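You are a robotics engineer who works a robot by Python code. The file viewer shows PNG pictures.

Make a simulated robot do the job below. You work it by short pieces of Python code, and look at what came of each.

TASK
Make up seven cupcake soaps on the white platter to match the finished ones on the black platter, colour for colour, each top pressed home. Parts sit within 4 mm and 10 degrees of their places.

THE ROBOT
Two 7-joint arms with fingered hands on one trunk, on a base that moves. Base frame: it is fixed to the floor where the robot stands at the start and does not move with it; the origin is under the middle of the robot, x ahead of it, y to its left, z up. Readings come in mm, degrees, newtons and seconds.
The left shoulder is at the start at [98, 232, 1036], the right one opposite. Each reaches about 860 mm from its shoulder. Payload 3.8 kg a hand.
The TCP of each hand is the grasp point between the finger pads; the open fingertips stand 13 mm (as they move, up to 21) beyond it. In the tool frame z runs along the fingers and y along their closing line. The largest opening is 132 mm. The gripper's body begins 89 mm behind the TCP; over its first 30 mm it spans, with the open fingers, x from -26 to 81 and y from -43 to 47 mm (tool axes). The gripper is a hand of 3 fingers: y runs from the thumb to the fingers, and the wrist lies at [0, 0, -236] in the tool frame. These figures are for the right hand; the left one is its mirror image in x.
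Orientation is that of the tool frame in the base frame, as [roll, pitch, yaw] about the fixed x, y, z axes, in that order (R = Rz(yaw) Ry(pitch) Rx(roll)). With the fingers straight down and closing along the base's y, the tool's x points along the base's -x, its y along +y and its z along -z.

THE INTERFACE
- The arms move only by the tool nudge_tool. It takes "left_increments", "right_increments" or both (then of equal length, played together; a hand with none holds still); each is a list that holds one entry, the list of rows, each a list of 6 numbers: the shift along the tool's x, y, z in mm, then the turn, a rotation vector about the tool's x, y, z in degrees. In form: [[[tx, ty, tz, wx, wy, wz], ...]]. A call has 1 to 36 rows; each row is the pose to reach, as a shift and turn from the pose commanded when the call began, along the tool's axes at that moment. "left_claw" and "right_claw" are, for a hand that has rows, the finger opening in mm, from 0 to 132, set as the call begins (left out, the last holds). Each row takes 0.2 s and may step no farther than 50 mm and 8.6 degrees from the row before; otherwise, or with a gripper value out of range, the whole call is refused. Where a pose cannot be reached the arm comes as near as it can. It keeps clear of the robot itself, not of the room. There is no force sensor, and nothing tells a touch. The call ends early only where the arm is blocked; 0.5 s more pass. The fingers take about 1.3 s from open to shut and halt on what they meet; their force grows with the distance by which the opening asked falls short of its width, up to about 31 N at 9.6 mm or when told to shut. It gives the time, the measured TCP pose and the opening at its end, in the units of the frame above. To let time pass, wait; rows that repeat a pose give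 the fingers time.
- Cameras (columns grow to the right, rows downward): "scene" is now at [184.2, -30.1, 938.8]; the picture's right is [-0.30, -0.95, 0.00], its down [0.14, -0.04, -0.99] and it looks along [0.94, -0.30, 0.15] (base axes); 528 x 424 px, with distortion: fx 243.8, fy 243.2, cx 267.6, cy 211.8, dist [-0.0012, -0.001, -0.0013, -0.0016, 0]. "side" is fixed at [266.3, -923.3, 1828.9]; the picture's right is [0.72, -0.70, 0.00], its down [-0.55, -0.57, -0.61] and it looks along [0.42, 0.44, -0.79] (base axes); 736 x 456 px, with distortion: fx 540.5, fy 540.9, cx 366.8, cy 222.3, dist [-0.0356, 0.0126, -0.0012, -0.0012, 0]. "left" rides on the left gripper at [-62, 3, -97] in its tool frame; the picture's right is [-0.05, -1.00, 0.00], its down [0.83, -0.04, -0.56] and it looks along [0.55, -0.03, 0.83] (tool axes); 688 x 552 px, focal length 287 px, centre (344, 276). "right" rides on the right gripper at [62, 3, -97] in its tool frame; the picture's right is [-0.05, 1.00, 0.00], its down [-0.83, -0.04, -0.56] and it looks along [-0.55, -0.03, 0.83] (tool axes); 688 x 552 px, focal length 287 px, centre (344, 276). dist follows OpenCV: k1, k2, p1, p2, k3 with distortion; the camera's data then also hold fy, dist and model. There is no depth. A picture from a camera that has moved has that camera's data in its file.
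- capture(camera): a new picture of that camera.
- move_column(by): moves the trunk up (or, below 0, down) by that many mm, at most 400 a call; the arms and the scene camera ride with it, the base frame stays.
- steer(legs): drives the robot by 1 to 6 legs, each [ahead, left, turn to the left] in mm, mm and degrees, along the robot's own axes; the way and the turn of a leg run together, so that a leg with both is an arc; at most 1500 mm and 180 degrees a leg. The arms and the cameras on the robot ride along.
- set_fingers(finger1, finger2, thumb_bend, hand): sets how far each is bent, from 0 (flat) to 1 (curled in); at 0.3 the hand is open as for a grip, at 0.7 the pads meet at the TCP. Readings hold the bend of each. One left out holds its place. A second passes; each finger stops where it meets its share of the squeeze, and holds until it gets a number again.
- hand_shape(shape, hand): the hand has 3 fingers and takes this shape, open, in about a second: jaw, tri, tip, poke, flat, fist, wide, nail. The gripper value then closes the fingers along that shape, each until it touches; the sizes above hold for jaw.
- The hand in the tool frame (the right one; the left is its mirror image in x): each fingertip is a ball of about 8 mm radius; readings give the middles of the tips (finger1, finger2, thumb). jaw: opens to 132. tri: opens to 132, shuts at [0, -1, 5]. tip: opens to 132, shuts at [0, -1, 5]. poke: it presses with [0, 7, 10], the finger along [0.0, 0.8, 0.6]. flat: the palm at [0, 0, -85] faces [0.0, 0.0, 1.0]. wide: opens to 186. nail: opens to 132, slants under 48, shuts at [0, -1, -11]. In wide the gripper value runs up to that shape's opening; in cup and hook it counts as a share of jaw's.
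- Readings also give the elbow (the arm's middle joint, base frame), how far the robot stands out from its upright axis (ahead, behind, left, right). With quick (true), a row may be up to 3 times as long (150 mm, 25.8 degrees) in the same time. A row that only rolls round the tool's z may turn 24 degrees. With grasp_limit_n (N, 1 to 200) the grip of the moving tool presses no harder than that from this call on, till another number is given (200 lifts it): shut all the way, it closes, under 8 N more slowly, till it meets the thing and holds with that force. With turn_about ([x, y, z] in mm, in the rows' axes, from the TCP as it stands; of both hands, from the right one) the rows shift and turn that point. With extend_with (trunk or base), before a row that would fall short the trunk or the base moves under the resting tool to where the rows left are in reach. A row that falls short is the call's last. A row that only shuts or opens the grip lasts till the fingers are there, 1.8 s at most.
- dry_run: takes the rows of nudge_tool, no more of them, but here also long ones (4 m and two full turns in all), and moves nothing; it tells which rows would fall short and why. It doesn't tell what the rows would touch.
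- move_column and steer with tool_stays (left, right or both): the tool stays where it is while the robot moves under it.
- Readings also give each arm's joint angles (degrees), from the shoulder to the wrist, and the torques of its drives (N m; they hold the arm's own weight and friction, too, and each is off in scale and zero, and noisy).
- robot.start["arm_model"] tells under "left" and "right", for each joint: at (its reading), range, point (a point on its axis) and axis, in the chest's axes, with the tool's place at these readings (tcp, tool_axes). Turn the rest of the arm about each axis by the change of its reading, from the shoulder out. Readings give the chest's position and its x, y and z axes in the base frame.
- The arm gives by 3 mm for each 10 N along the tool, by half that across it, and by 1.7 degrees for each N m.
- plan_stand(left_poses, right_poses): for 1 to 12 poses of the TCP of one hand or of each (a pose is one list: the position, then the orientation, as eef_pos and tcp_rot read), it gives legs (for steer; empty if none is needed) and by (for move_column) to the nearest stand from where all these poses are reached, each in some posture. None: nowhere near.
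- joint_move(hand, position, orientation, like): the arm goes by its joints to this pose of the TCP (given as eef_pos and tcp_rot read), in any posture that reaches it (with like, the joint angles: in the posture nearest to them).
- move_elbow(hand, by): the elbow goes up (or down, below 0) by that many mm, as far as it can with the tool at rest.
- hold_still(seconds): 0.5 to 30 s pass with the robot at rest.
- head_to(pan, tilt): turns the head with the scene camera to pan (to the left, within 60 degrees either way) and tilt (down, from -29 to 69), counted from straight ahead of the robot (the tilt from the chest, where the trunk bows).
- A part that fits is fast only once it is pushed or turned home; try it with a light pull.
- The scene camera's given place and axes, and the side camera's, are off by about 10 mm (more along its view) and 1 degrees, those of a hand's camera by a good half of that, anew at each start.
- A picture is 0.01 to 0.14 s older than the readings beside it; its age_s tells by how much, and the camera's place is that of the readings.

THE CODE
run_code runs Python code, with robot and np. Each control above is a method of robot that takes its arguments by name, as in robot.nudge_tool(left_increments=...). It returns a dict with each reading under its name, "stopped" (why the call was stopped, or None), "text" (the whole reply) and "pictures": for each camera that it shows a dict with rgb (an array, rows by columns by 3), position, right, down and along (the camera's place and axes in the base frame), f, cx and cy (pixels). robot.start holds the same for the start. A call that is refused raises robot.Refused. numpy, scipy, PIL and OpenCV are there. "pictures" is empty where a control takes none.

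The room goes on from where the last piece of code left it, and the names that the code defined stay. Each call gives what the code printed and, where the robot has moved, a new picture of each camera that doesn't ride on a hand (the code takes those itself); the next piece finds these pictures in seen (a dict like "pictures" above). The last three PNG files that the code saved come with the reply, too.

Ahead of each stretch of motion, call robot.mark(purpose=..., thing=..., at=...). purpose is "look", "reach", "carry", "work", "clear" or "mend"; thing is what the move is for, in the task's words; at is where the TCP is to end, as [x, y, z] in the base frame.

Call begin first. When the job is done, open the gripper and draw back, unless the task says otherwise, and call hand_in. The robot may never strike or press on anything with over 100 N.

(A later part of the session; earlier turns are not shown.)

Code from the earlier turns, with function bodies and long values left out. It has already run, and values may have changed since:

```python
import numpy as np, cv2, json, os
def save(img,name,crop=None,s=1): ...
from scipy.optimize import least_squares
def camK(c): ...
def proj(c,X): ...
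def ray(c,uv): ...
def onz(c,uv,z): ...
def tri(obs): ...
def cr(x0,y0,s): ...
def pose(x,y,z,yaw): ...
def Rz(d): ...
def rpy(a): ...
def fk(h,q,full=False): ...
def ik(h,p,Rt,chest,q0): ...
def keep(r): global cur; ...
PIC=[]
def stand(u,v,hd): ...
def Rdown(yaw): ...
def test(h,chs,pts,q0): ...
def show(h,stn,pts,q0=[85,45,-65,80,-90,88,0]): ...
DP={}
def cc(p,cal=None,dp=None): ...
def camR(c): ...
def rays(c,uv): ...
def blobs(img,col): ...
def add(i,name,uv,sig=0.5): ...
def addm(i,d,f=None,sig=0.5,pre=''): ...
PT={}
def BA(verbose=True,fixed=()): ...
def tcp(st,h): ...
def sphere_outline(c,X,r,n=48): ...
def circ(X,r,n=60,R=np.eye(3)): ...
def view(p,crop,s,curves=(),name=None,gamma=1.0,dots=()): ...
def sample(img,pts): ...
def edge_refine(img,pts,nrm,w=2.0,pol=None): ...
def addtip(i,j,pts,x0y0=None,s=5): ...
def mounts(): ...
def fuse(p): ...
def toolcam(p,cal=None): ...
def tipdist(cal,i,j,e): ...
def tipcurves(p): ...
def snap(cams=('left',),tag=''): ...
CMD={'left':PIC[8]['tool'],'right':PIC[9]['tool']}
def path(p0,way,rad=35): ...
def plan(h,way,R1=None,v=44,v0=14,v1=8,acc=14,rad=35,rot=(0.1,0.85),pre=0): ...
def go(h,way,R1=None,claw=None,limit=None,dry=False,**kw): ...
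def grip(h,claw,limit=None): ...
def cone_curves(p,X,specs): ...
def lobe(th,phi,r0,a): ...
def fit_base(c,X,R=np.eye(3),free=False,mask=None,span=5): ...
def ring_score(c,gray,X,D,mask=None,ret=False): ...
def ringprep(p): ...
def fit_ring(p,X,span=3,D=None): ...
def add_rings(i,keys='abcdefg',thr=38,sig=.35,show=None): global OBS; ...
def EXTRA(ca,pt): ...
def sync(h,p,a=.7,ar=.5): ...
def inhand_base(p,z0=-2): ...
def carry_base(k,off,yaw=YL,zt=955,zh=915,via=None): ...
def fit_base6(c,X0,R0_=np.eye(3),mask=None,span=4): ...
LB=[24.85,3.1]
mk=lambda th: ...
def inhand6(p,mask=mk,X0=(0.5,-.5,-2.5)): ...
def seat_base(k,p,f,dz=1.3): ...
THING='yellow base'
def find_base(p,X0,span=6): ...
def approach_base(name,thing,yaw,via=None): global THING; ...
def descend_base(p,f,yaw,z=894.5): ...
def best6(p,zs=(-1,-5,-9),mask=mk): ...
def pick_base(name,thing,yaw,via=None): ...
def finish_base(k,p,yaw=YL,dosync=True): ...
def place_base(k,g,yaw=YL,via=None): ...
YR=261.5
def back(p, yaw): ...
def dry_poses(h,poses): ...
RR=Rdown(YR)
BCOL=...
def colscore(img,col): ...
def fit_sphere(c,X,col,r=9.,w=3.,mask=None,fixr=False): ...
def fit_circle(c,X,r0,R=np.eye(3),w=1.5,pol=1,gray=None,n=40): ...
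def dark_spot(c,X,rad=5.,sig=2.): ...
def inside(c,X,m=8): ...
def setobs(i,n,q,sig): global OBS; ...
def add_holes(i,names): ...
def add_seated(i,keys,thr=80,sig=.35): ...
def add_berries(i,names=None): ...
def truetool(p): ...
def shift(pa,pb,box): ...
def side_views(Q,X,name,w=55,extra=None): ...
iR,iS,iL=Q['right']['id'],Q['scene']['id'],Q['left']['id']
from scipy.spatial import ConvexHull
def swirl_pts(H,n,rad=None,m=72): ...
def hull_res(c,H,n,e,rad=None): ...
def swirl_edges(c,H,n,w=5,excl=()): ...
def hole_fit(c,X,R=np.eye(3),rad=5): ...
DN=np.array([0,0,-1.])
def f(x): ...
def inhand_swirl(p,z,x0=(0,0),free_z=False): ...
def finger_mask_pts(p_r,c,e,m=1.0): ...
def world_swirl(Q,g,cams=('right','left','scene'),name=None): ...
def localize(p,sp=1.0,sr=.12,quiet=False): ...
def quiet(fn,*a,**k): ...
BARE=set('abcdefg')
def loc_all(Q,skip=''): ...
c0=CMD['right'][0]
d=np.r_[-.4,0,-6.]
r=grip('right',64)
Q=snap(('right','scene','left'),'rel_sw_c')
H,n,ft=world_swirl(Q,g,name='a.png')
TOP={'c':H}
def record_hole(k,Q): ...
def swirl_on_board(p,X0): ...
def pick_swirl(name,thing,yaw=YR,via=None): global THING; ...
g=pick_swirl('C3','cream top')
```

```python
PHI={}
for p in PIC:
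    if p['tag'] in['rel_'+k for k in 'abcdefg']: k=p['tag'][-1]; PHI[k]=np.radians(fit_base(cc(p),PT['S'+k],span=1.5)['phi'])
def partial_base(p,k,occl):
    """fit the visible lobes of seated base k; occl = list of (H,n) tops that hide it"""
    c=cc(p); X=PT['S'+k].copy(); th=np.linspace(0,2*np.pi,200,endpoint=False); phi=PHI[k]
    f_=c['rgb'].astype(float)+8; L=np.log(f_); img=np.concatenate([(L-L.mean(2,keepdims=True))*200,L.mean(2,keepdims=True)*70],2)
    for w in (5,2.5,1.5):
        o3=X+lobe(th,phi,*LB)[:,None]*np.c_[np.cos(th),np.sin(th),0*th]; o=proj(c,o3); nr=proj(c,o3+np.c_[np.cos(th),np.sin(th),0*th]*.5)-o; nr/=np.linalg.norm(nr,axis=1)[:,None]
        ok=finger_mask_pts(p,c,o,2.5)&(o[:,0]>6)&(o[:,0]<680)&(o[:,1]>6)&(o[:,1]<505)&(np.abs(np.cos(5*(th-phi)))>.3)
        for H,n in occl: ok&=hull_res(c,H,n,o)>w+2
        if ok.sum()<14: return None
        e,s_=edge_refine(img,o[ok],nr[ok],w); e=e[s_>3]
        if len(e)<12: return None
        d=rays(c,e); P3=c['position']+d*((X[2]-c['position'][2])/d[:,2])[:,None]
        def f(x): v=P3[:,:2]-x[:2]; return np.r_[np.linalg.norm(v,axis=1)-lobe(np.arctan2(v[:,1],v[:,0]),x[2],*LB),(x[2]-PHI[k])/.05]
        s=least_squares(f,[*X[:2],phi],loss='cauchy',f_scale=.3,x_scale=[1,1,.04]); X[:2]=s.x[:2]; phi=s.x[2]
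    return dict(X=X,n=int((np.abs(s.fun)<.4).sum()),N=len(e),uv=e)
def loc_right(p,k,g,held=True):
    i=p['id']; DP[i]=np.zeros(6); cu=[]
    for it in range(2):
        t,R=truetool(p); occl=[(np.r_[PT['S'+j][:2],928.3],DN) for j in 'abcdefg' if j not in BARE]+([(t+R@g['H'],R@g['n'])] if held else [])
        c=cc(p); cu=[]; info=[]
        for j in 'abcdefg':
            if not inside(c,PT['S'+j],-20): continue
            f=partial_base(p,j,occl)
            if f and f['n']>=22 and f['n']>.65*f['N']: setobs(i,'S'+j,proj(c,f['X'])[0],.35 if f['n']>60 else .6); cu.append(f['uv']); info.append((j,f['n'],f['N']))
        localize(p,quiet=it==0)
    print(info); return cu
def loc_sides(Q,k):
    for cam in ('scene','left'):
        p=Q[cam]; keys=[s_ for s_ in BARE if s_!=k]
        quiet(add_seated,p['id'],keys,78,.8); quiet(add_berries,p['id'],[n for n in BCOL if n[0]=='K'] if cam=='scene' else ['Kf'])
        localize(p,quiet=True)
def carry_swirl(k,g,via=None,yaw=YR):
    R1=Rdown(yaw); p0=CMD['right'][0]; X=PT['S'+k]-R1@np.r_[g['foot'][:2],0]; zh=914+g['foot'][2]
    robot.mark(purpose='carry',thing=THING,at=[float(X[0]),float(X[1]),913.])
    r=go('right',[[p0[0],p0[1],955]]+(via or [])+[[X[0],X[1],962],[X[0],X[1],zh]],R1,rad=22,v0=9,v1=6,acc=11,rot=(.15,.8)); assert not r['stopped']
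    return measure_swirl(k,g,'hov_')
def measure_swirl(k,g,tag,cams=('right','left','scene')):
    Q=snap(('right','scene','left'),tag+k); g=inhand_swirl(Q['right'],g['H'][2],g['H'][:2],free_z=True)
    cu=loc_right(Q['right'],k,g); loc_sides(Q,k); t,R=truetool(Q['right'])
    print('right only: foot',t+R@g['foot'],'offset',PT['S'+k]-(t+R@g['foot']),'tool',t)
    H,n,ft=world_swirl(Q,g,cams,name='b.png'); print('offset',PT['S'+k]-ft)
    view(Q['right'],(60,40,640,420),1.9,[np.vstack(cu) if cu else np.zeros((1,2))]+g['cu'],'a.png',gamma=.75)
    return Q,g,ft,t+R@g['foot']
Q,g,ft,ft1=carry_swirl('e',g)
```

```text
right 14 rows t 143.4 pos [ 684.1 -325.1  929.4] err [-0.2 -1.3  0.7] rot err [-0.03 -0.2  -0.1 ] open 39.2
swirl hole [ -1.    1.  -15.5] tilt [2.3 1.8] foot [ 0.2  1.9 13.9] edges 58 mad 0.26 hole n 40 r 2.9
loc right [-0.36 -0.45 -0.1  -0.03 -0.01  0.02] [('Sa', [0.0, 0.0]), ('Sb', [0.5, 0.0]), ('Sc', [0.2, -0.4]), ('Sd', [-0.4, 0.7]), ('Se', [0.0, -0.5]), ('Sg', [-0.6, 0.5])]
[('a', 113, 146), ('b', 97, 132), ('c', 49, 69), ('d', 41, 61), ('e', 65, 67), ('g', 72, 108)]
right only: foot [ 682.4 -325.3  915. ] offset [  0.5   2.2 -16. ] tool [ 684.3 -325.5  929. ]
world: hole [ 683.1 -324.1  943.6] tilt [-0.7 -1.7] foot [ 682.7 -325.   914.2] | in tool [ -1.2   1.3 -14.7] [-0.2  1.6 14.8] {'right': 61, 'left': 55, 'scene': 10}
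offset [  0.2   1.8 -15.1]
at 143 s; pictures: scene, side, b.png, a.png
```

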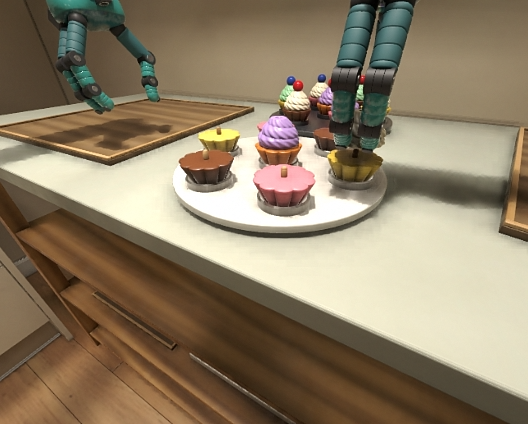

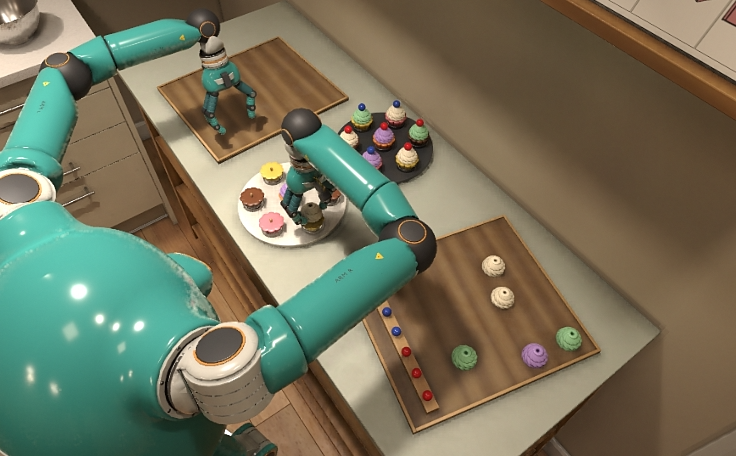

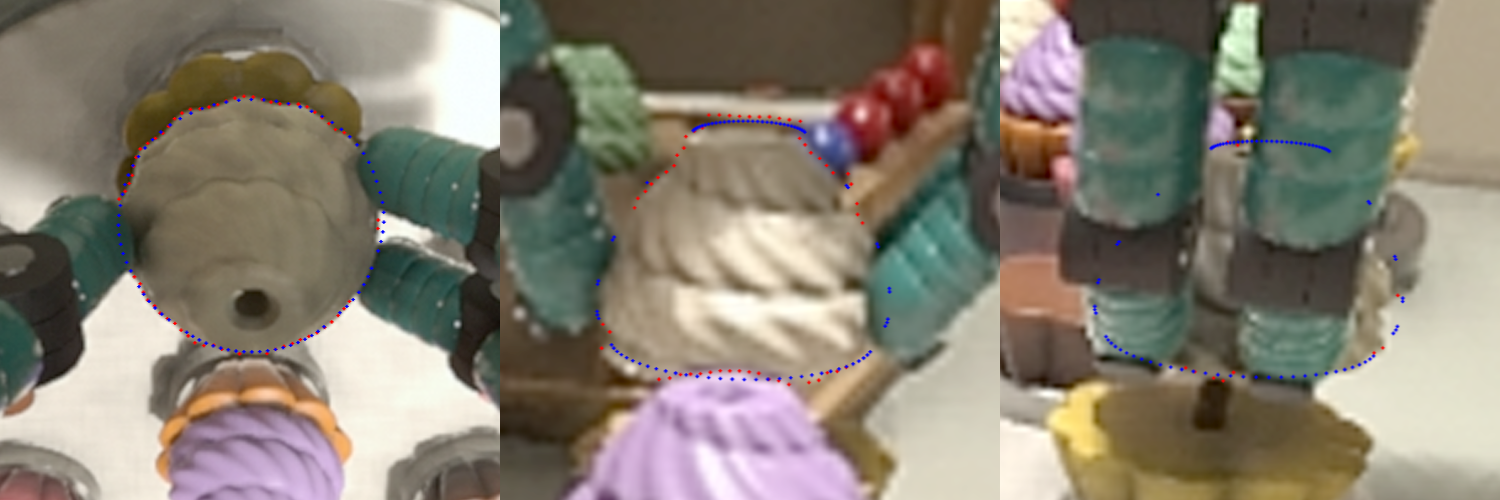

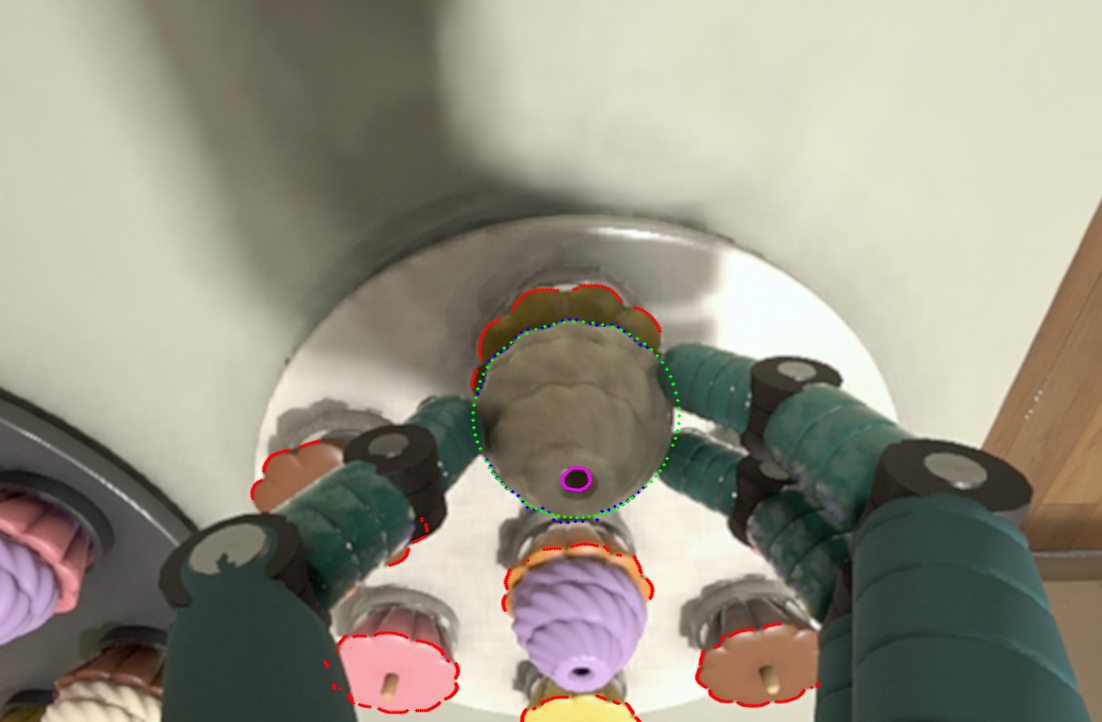

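```python
def rows_move(h,offs,claw=None,limit=None):
    """offs: base-frame shifts from the commanded pose"""
    p0,R0_=CMD[h]; a={h+'_increments':[[[*map(float,R0_.T@np.array(o,float)),0.,0.,0.] for o in offs]]}
    if claw is not None: a[h+'_claw']=float(claw)
    if limit is not None: a['grasp_limit_n']=limit
    r=keep(robot.nudge_tool(**a)); CMD[h]=tcp(r,h) if r['stopped'] else (p0+np.array(offs[-1],float),R0_)
    print('rows',len(offs),'t',r['time_s'],'err',tcp(r,h)[0]-CMD[h][0],'open',r[h+'_opening'],'torques',r[h+'_joint torques'][:3]); return r
def press_swirl(k,Q,g,ft,ft1,extra=4.0):
    F=(ft+ft1)/2; assert np.linalg.norm((ft-ft1)[:2])<1.6
    d=(PT['S'+k]-F)[:2]; assert np.linalg.norm(d)<6
    t,_=truetool(Q['right']); CMD['right']=(t,CMD['right'][1])
    z1=F[2]-909.8; z2=F[2]-898.7+extra; zs=[z1*.5,z1]+list(z1+(z2-z1)*np.array([.2,.45,.7,.9,1.]))
    offs=[[*(d*(.8 if i==0 else 1)),-z] for i,z in enumerate(zs)]
    robot.mark(purpose='work',thing=THING,at=[float(v) for v in t+offs[-1]])
    r=rows_move('right',offs)
    Q,g,ft,ft1=measure_swirl(k,g,'pressed_'); print('PRESSED foot z',ft[2].round(1),ft1[2].round(1))
    return Q,g,ft,ft1
def release_swirl(k,g):
    robot.mark(purpose='clear',thing=THING,at=[float(v) for v in CMD['right'][0]])
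    r=grip('right',63); BARE.discard(k)
    Q,g,ft,ft1=measure_swirl(k,dict(g,H=g['H']-[0,0,1.5]),'released_'); record_hole(k,Q); TOP[k]=ft+[0,0,29.5]
    t,_=truetool(Q['right']); c0,R0_=CMD['right']; CMD['right']=(c0+.6*(t-c0),R0_); sync('right',Q['right'],0,.3)
Q,g,ft,ft1=press_swirl('e',Q,g,ft,ft1)
if max(ft[2],ft1[2])<899.8: release_swirl('e',g)
```

```text
rows 7 t 145.0 err [0.  0.1 4.6] open 39.1 torques [12.25, 1.53, 4.75]
swirl hole [ -0.9   1.4 -15.7] tilt [2.2 0.1] foot [ 0.2  1.4 13.7] edges 58 mad 0.21 hole n 40 r 2.9
loc right [-0.27 -0.36  1.07 -0.06  0.03 -0.01] [('Sb', [0.2, 0.1]), ('Sc', [0.4, -0.6]), ('Sd', [0.7, 0.3]), ('Se', [-0.7, -1.7]), ('Sg', [-0.3, 0.4])]
[('b', 89, 113), ('c', 57, 78), ('d', 41, 55), ('e', 54, 53), ('g', 69, 105)]
right only: foot [ 682.6 -323.3  899.1] offset [ 0.3  0.2 -0. ] tool [ 684.  -323.4  912.8]
world: hole [ 682.  -323.   928.3] tilt [1.5 0.4] foot [ 682.8 -322.7  898.8] | in tool [ -0.2   2.  -15.5] [-0.4  1.3 14. ] {'right': 66, 'left': 48, 'scene': 16}
offset [ 0.1 -0.4  0.2]
PRESSED foot z 898.8 899.1
grip t 146.3 open 63.2 tips [[12.2, 41.0, 4.7], [-12.5, 39.5, 5.1], [0.0, -41.2, 4.7]] err [-0.4  2.6  1.4]
swirl hole [  1.    1.3 -19.7] tilt [ 2.5 -0.1] foot [2.3 1.2 9.8] edges 88 mad 0.29 hole n 40 r 2.9
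loc right [-0.16 -1.65  0.07 -0.    0.06 -0.14] [('Sb', [0.1, 0.2]), ('Sc', [0.1, -0.2]), ('Sd', [0.8, 1.0]), ('Se', [-0.3, -0.5]), ('Sf', [0.1, 0.8])]
[('b', 96, 131), ('c', 61, 76), ('d', 59, 63), ('e', 73, 81), ('f', 37, 39)]
right only: foot [ 682.7 -324.5  899.4] offset [ 0.2  1.3 -0.3] tool [ 684.2 -322.4  909.2]
world: hole [ 682.3 -323.1  928.2] tilt [ 1.2 -1.5] foot [ 682.9 -323.9  898.8] | in tool [  1.    1.7 -19.1] [ 1.7  1.  10.4] {'right': 88, 'left': 68, 'scene': 13}
offset [-0.1  0.8  0.3]
hole e [ 682.8 -322.2  927.5] vs peg [-0.1  1. ] 40 2.9
at 146 s; pictures: scene, side, b.png, a.png
```

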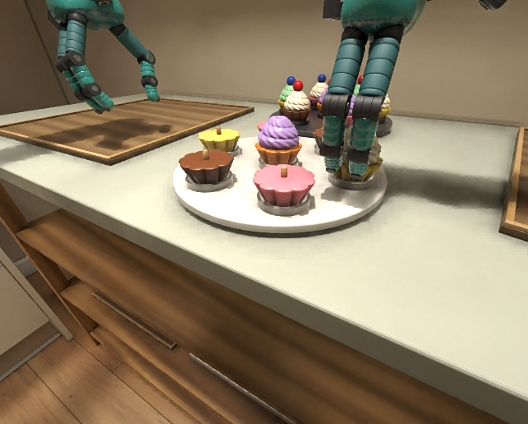

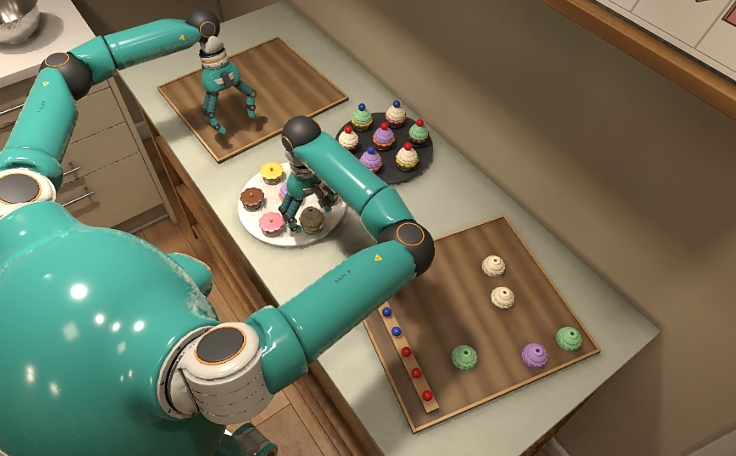

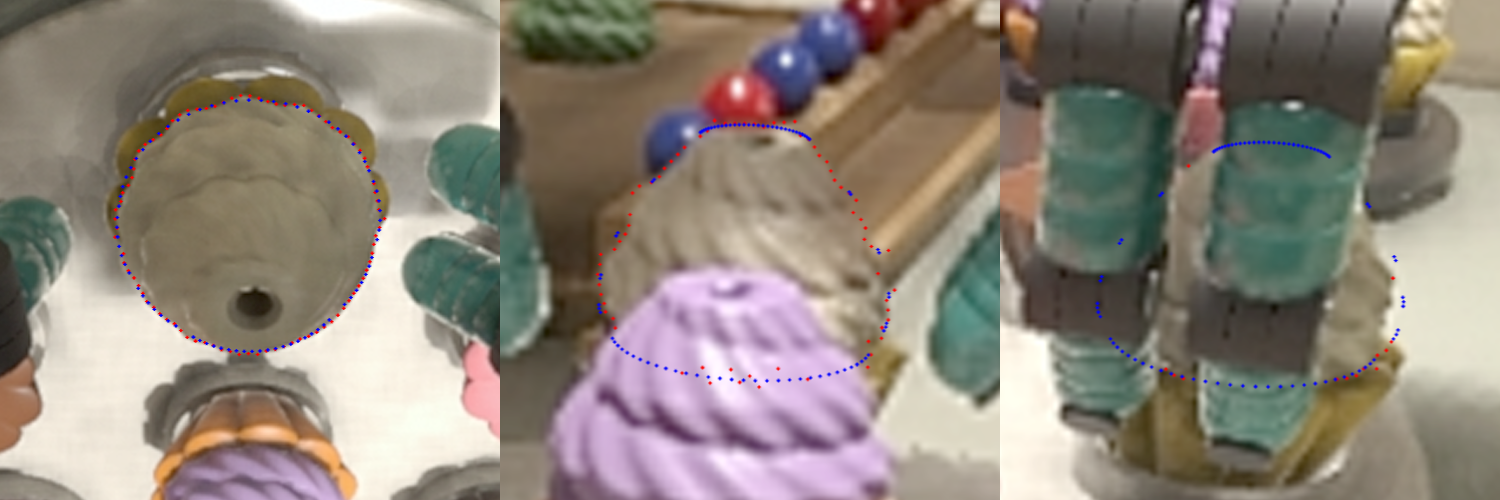

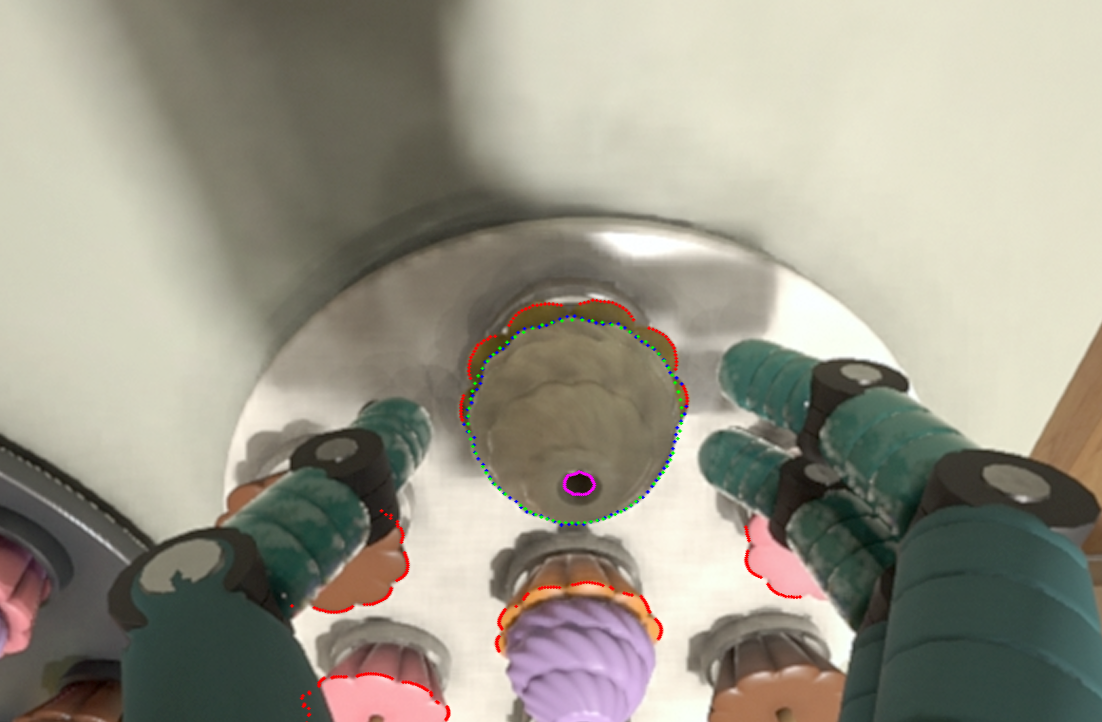

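```python
X=PT['WG2']; print(dry_poses('right',[([683,-323,965],RR),([X[0],X[1],950],RR),([X[0],X[1],882],RR)]).split('\n')[0])
g=pick_swirl('G2','green top'); os.replace('a.png','c.png')
Q,g,ft,ft1=carry_swirl('d',g)
```

```text
every row is in reach
right 18 rows t 150.3 pos [ 860.3 -876.   923.4] err [0.3 0.1 0.4] rot err [-0.01 -0.1  -0.1 ] open 66.2
on board [ 861.  -876.6  898.3] vs [ 860.  -876.1] edges 88 mad 0.55
right 4 rows t 151.5 pos [ 861.3 -875.5  885.1] err [0.8 0.9 2.6] rot err [ 0.02 -0.51 -0.  ] open 65.8
swirl hole [ -0.4   0.7 -11.9] tilt [0.8 0.2] foot [-0.   0.8 17.6] edges 89 mad 0.19 hole n 40 r 2.9
Traceback (most recent call last):
  File "code71", line 3, in <module>
    g=pick_swirl('G2','green top'); os.replace('a.png','c.png')
  File "code68", line 26, in pick_swirl
    assert g['mad']<.5 and np.abs(g['foot'][:2]).max()<3.5 and -18<g['H'][2]<-13.3
           ^^^^^^^^^^^^^^^^^^^^^^^^^^^^^^^^^^^^^^^^^^^^^^^^^^^^^^^^^^^^^^^^^^^^^^^
AssertionError
at 152 s; pictures: scene, side, a.png
```

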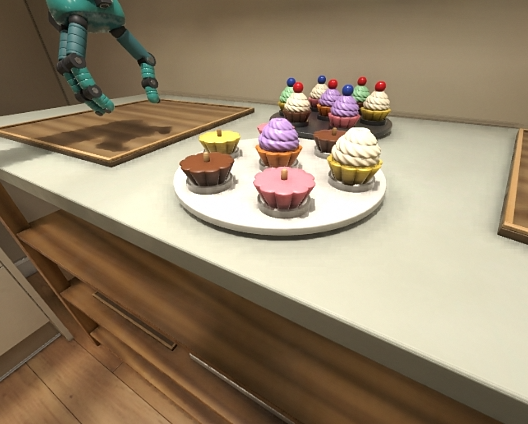

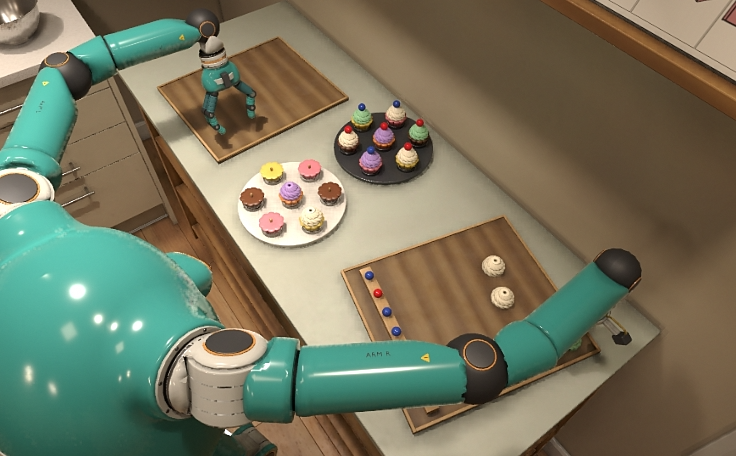

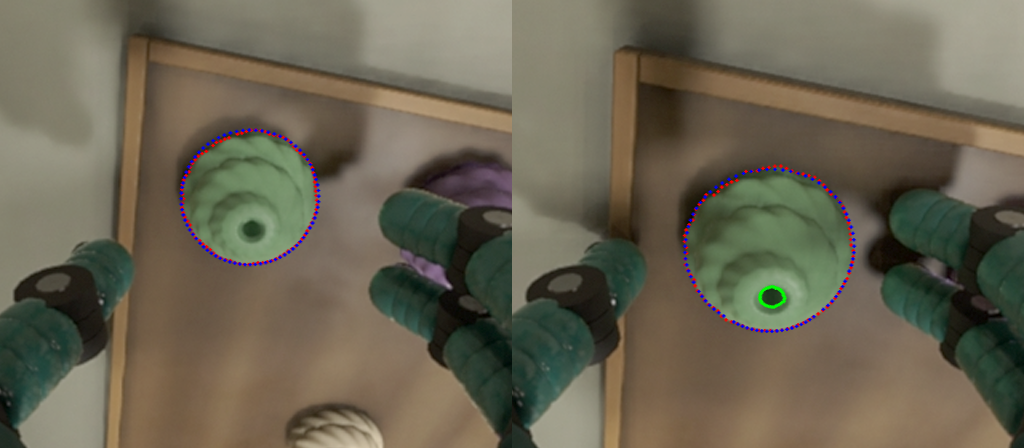

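```python
robot.mark(purpose='reach',thing='green top',at=[float(v) for v in CMD['right'][0]])
r=grip('right',53)
p=snap(('right',),'atG2')['right']; g=inhand_swirl(p,-14,free_z=True)
i2=view(p,(200,100,520,380),1.6,g['cu'],gamma=.75); save(i2,'c.png')
assert g['mad']<.5 and np.abs(g['foot'][:2]).max()<3.5 and -18<g['H'][2]<-13.3
r=grip('right',0,11); p=snap(('right',),'gripG2')['right']; g=inhand_swirl(p,g['H'][2],free_z=True)
save(np.hstack([i2,view(p,(200,100,520,380),1.6,g['cu'],gamma=.75)]),'c.png')
assert 36<r['right_opening']<45
Q,g,ft,ft1=carry_swirl('d',g)
```

```text
grip t 152.8 open 51.1 tips [[12.2, 34.1, 4.6], [-13.1, 34.1, 4.9], [0.1, -34.1, 3.1]] err [0.3 0.7 1.6]
swirl hole [ -0.2   0.8 -13.9] tilt [ 0.7 -0.1] foot [ 0.1  0.7 15.6] edges 84 mad 0.21 hole n 40 r 3.0
grip t 153.9 open 40.5 tips [[12.1, 28.9, 4.6], [-11.7, 29.1, 5.3], [0.3, -28.5, 4.3]] err [1.5 1.3 0.1]
swirl hole [ -0.    1.3 -14.1] tilt [0.5 1. ] foot [ 0.2  1.8 15.4] edges 59 mad 0.17 hole n 40 r 3.0
right 19 rows t 158.1 pos [ 766.1 -290.5  929. ] err [-0.6  0.2 -0.4] rot err [ 0.17 -0.23 -0.  ] open 39.6
swirl hole [  0.8   0.8 -14.7] tilt [0.3 2.2] foot [ 1.   1.9 14.7] edges 56 mad 0.27 hole n 40 r 2.9
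loc right [-0.11 -0.19 -0.48 -0.05 -0.06  0.04] [('Sa', [-0.2, 0.1]), ('Sb', [0.2, 0.1]), ('Sd', [-0.1, -0.1]), ('Se', [0.1, -0.2]), ('Sf', [-0.3, 0.2]), ('Sg', [0.8, -0.1])]
[('a', 83, 93), ('b', 142, 157), ('d', 63, 66), ('e', 80, 88), ('f', 82, 89), ('g', 40, 51)]
right only: foot [ 764.2 -291.9  914.3] offset [  0.7   1.2 -15.3] tool [ 766.2 -291.2  929.1]
world: hole [ 765.2 -292.4  942.6] tilt [-1.2  3.3] foot [ 764.6 -290.7  913.2] | in tool [  1.3   0.7 -13.5] [-0.2  1.7 15.9] {'right': 59, 'left': 57, 'scene': 28}
offset [  0.3   0.  -14.1]
at 158 s; pictures: scene, side, c.png, b.png, a.png
```

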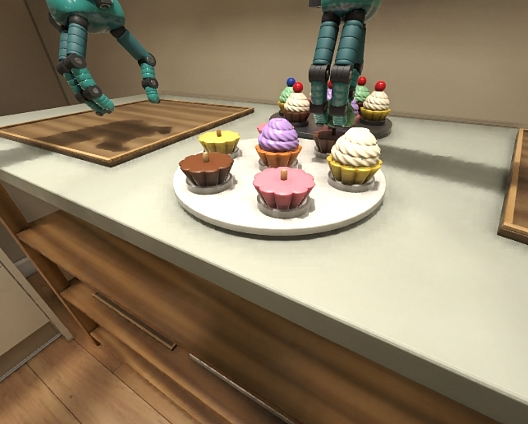

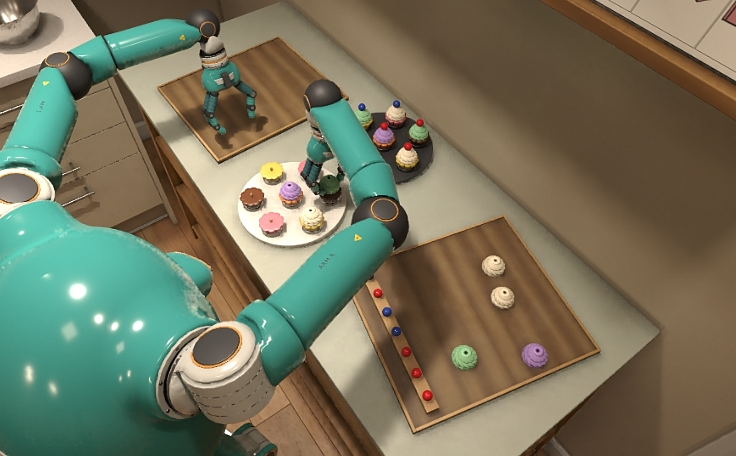

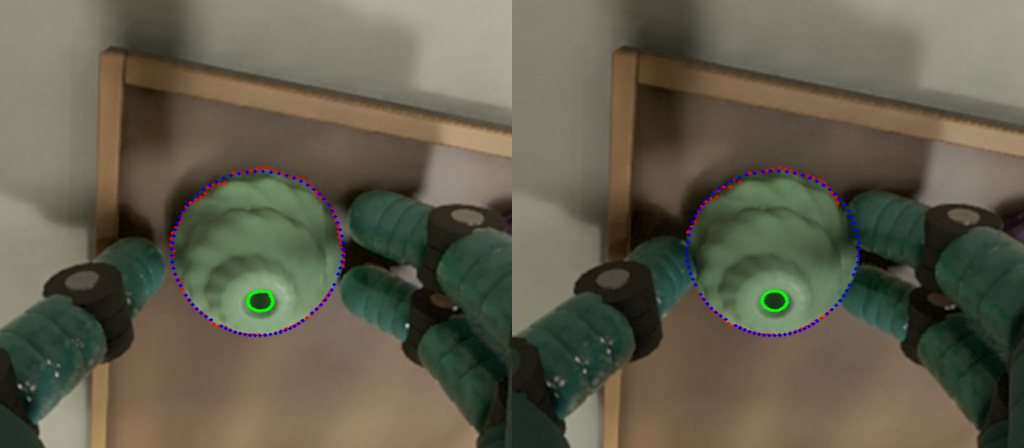

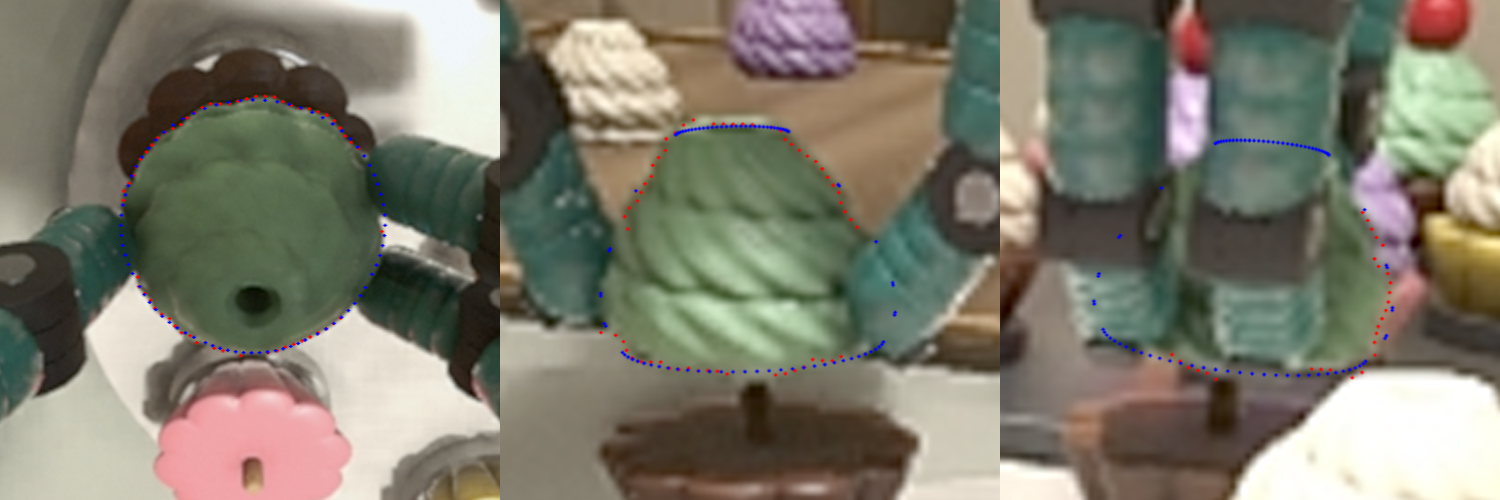

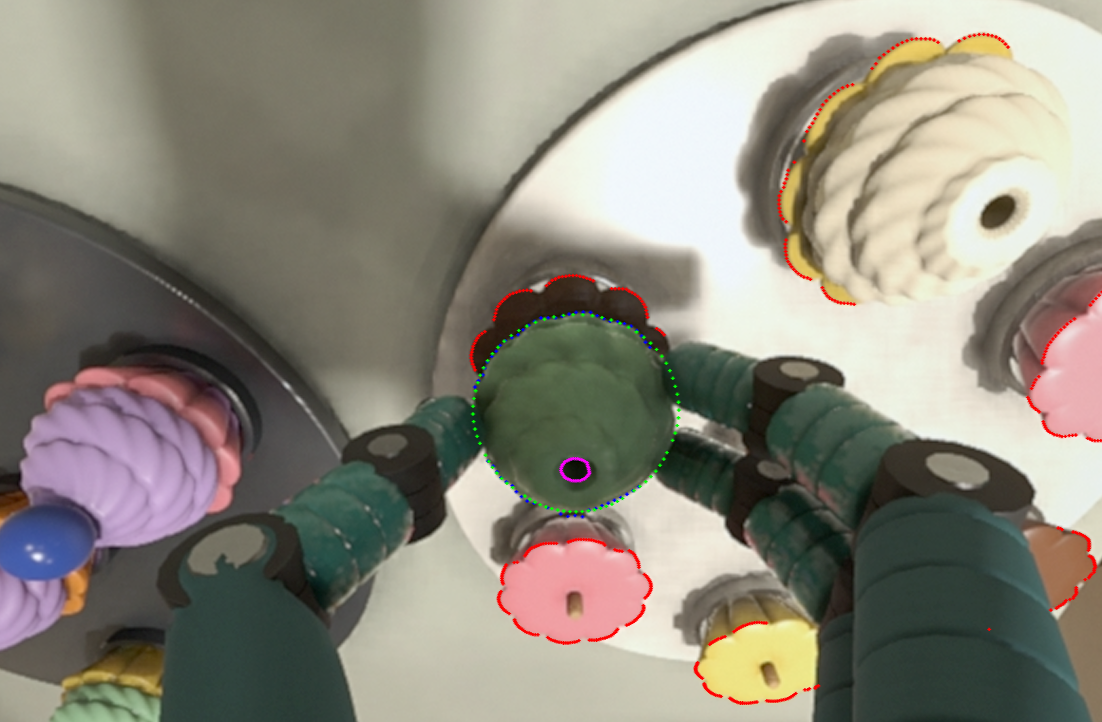

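```python
Q,g,ft,ft1=press_swirl('d',Q,g,ft,ft1)
if max(ft[2],ft1[2])<900 and min(ft[2],ft1[2])<899.4: release_swirl('d',g)
```

```text
rows 7 t 159.7 err [-0.5  0.7  4.1] open 39.7 torques [13.49, 3.63, 4.56]
swirl hole [ -0.7   1.7 -15.2] tilt [ 7.3 -0.5] foot [ 3.1  1.4 14.1] edges 59 mad 0.28 hole n 31 r 4.1
loc right [-0.06 -0.74  0.83  0.03 -0.06  0.  ] [('Sa', [-0.1, 0.0]), ('Sb', [0.2, 0.0]), ('Sd', [-0.2, -0.2]), ('Se', [0.1, -0.0]), ('Sf', [-0.3, 0.1])]
[('a', 90, 105), ('b', 143, 155), ('d', 59, 60), ('e', 83, 87), ('f', 52, 66)]
right only: foot [ 764.3 -293.   899.3] offset [ 0.5  2.3 -0.2] tool [ 766.1 -290.2  913.3]
world: hole [ 764.3 -292.2  927.4] tilt [1.  4.2] foot [ 764.8 -290.   898. ] | in tool [  2.2   1.5 -14.1] [ 0.1  1.5 15.3] {'right': 63, 'left': 61, 'scene': 20}
offset [ 0.1 -0.7  1. ]
PRESSED foot z 898.0 899.3
grip t 161.0 open 62.5 tips [[11.8, 39.9, 5.0], [-12.0, 38.8, 5.3], [-0.5, -40.6, 4.9]] err [-0.1  2.5 -0. ]
swirl hole [  0.1   1.7 -18.8] tilt [ 5.7 -1.7] foot [ 3.1  0.8 10.5] edges 89 mad 0.22 hole n 0 r 0.0
loc right [ 0.32 -1.47  0.03  0.03 -0.05 -0.02] [('Sa', [-0.2, 0.1]), ('Sb', [0.1, 0.0]), ('Sc', [-0.3, 0.8]), ('Sd', [0.1, -0.0]), ('Se', [0.1, -0.1]), ('Sf', [-0.3, 0.1]), ('Sg', [0.3, -0.7])]
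[('a', 109, 131), ('b', 141, 156), ('c', 22, 23), ('d', 74, 78), ('e', 83, 87), ('f', 33, 47), ('g', 27, 39)]
right only: foot [ 764.8 -292.6  898.9] offset [0.1 1.9 0.2] tool [ 766.  -289.7  909.4]
world: hole [ 764.4 -291.5  927.8] tilt [1.  1.1] foot [ 764.9 -290.9  898.3] | in tool [  2.    1.2 -18.4] [ 1.4  0.9 11.1] {'right': 90, 'left': 84, 'scene': 14}
offset [-0.   0.2  0.7]
hole d [ 764.3 -288.9  927.5] vs peg [-0.5  1.8] 0 0
at 161 s; pictures: scene, side, b.png, a.png
```

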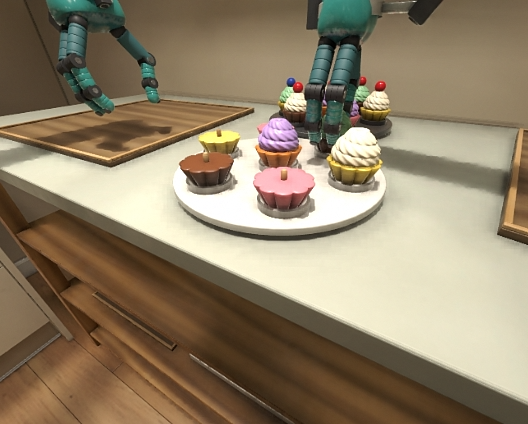

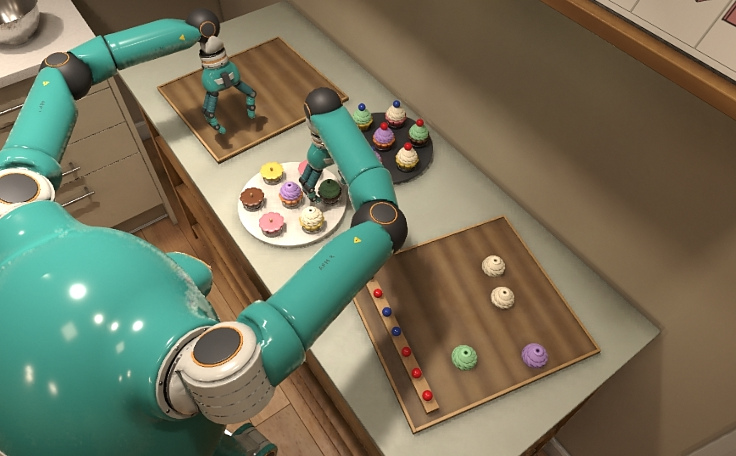

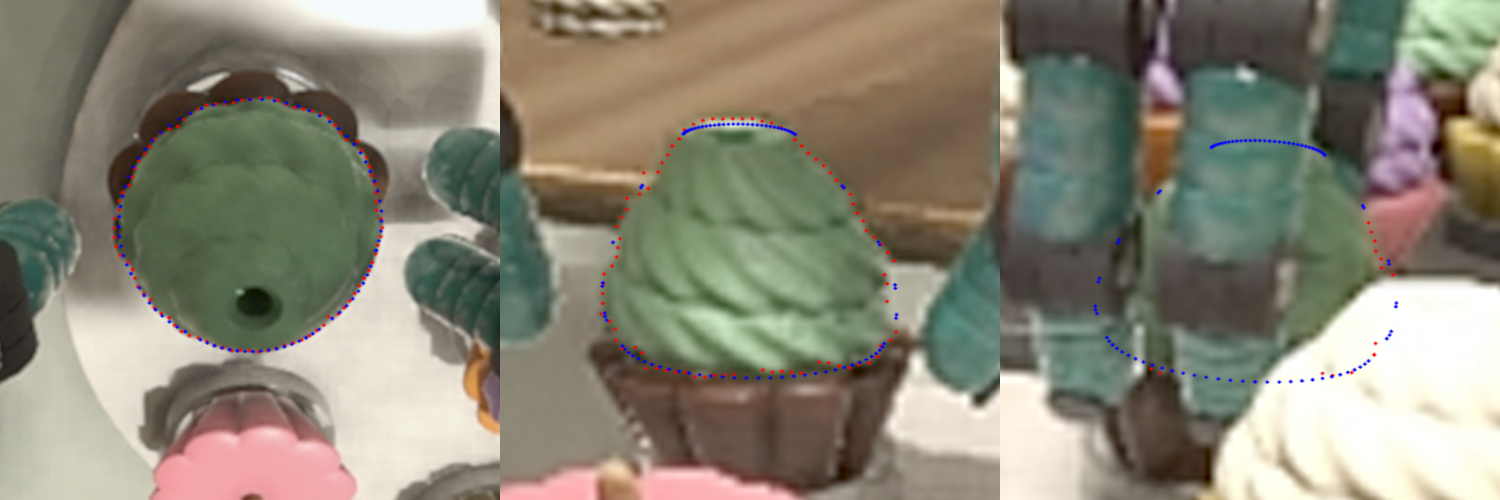

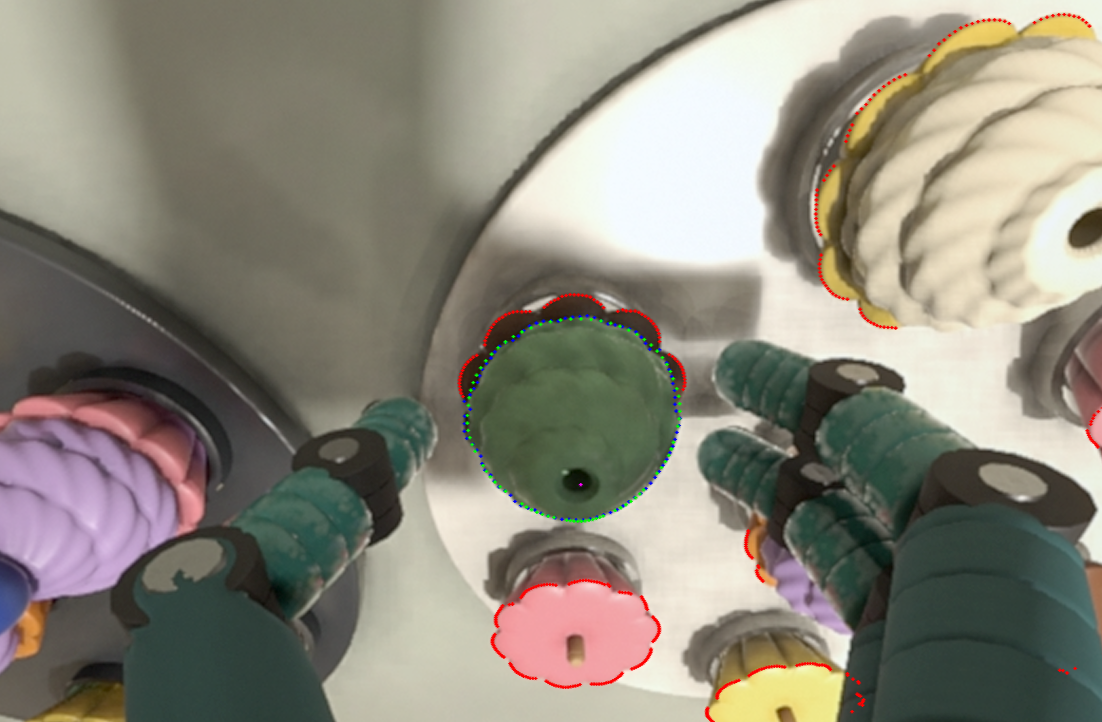

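```python
def inhand_swirl(p,z,x0=(0,0),free_z=False):
    c=toolcam(p); h=hole_fit(c,np.array([*x0,z])); H=h['X'].copy(); n=np.array([0,0,1.]); dh=ray(c,h['q']); sh=.5 if (h['n']>=35 and abs(h['r']-2.95)<.3) else 4.
    ex=[(q.mean(0),25) for q in tipcurves(p)]
    for w in (6,3):
        e=swirl_edges(c,H,n,w,ex)
        def un(x): n=np.array([x[3],x[4],1.]); return x[:3],n/np.linalg.norm(n)
        s=least_squares(lambda x:np.r_[hull_res(c,*un(x),e)*.4,np.cross(x[:3]-[0,0,.5]-c['position'],dh)/sh,x[3:]/.08,(x[2]-z)/(5 if free_z else .5)],np.r_[H,n[:2]],loss='soft_l1',f_scale=.4,x_scale=[1,1,1,.03,.03]); H,n=un(s.x)
    mad=np.median(np.abs(s.fun[:len(e)]))
    ft=H+29.5*n; print('swirl hole',H,'tilt',np.degrees(np.arcsin(n[:2])),'foot',ft,'edges',len(e),'mad %.2f'%mad,'hole n',h['n'],'r %.1f'%h['r'])
    uv=proj(c,swirl_pts(H,n)); return dict(H=H,n=n,foot=ft,cu=[e,uv[ConvexHull(uv).vertices],h['uv']],mad=mad,ne=len(e))
c9=cc(PIC[9]); f9=cr(180,140,5); cs=[onz(c9,f9(*v),872) for v in [(68,72),(1135,262),(898,1040)]]
u_=(cs[2]-cs[1])/np.linalg.norm(cs[2]-cs[1]); v_=(cs[1]-cs[0])/np.linalg.norm(cs[1]-cs[0])
print({k:(round(float((PT['W'+k]-cs[0])@v_)),round(float((cs[2]-PT['W'+k])@u_))) for k in ['V2','G1','C1','C2','G2']})
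g=pick_swirl('V2','violet top'); os.replace('a.png','c.png')
Q,g,ft,ft1=carry_swirl('f',g)
```

```text
{'V2': (32, 115), 'G1': (80, 241), 'C1': (237, 87), 'C2': (163, 108), 'G2': (35, 35)}
right 17 rows t 164.9 pos [ 785.6 -848.4  925.8] err [1.5 1.5 2.8] rot err [-0.27  0.24 -0.1 ] open 66.3
on board [ 784.7 -850.   898.3] vs [ 784.1 -849.9] edges 90 mad 0.39
right 4 rows t 165.9 pos [ 786.  -849.5  881.4] err [ 1.6  0.4 -1.1] rot err [-0.25  0.34 -0.1 ] open 66.3
swirl hole [  0.5   1.9 -13.6] tilt [-1.1 -0.5] foot [-0.1  1.6 15.9] edges 89 mad 0.21 hole n 40 r 2.9
grip t 167.7 open 40.2 tips [[12.8, 28.1, 4.7], [-11.4, 27.6, 4.5], [0.0, -27.8, 4.4]] err [ 1.8  0.6 -0.6]
swirl hole [  1.3   1.4 -14.5] tilt [-0.8  0.1] foot [ 0.9  1.4 14.9] edges 58 mad 0.23 hole n 40 r 3.0
right 20 rows t 172.0 pos [ 614.1 -269.1  927.7] err [-1.5 -1.7 -1.2] rot err [0.03 0.2  0.6 ] open 39.8
swirl hole [  1.    1.4 -12.9] tilt [-0.7 -0.9] foot [ 0.6  0.9 16.6] edges 56 mad 0.18 hole n 33 r 4.0
loc right [-0.18 -0.23 -0.86 -0.09  0.09  0.09] [('Sg', [0.5, 0.5]), ('Sa', [0.0, -0.1]), ('Sb', [-0.0, -0.0]), ('Sc', [-1.8, 1.3]), ('Sd', [0.6, -0.5]), ('Se', [0.1, -0.1]), ('Sf', [-0.4, -0.1])]
[('a', 99, 123), ('b', 72, 87), ('c', 35, 39), ('d', 57, 70), ('e', 62, 76), ('f', 66, 69)]
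right only: foot [ 612.7 -269.7  912.1] offset [  1.3   1.6 -13.1] tool [ 613.8 -269.2  928.8]
world: hole [ 612.5 -270.8  942.1] tilt [0.1 2.5] foot [ 612.5 -269.6  912.6] | in tool [  1.7   1.2 -13.3] [ 0.5  1.1 16.1] {'right': 65, 'left': 63, 'scene': 26}
offset [  1.5   1.4 -13.6]
at 172 s; pictures: scene, side, c.png, b.png, a.png
```

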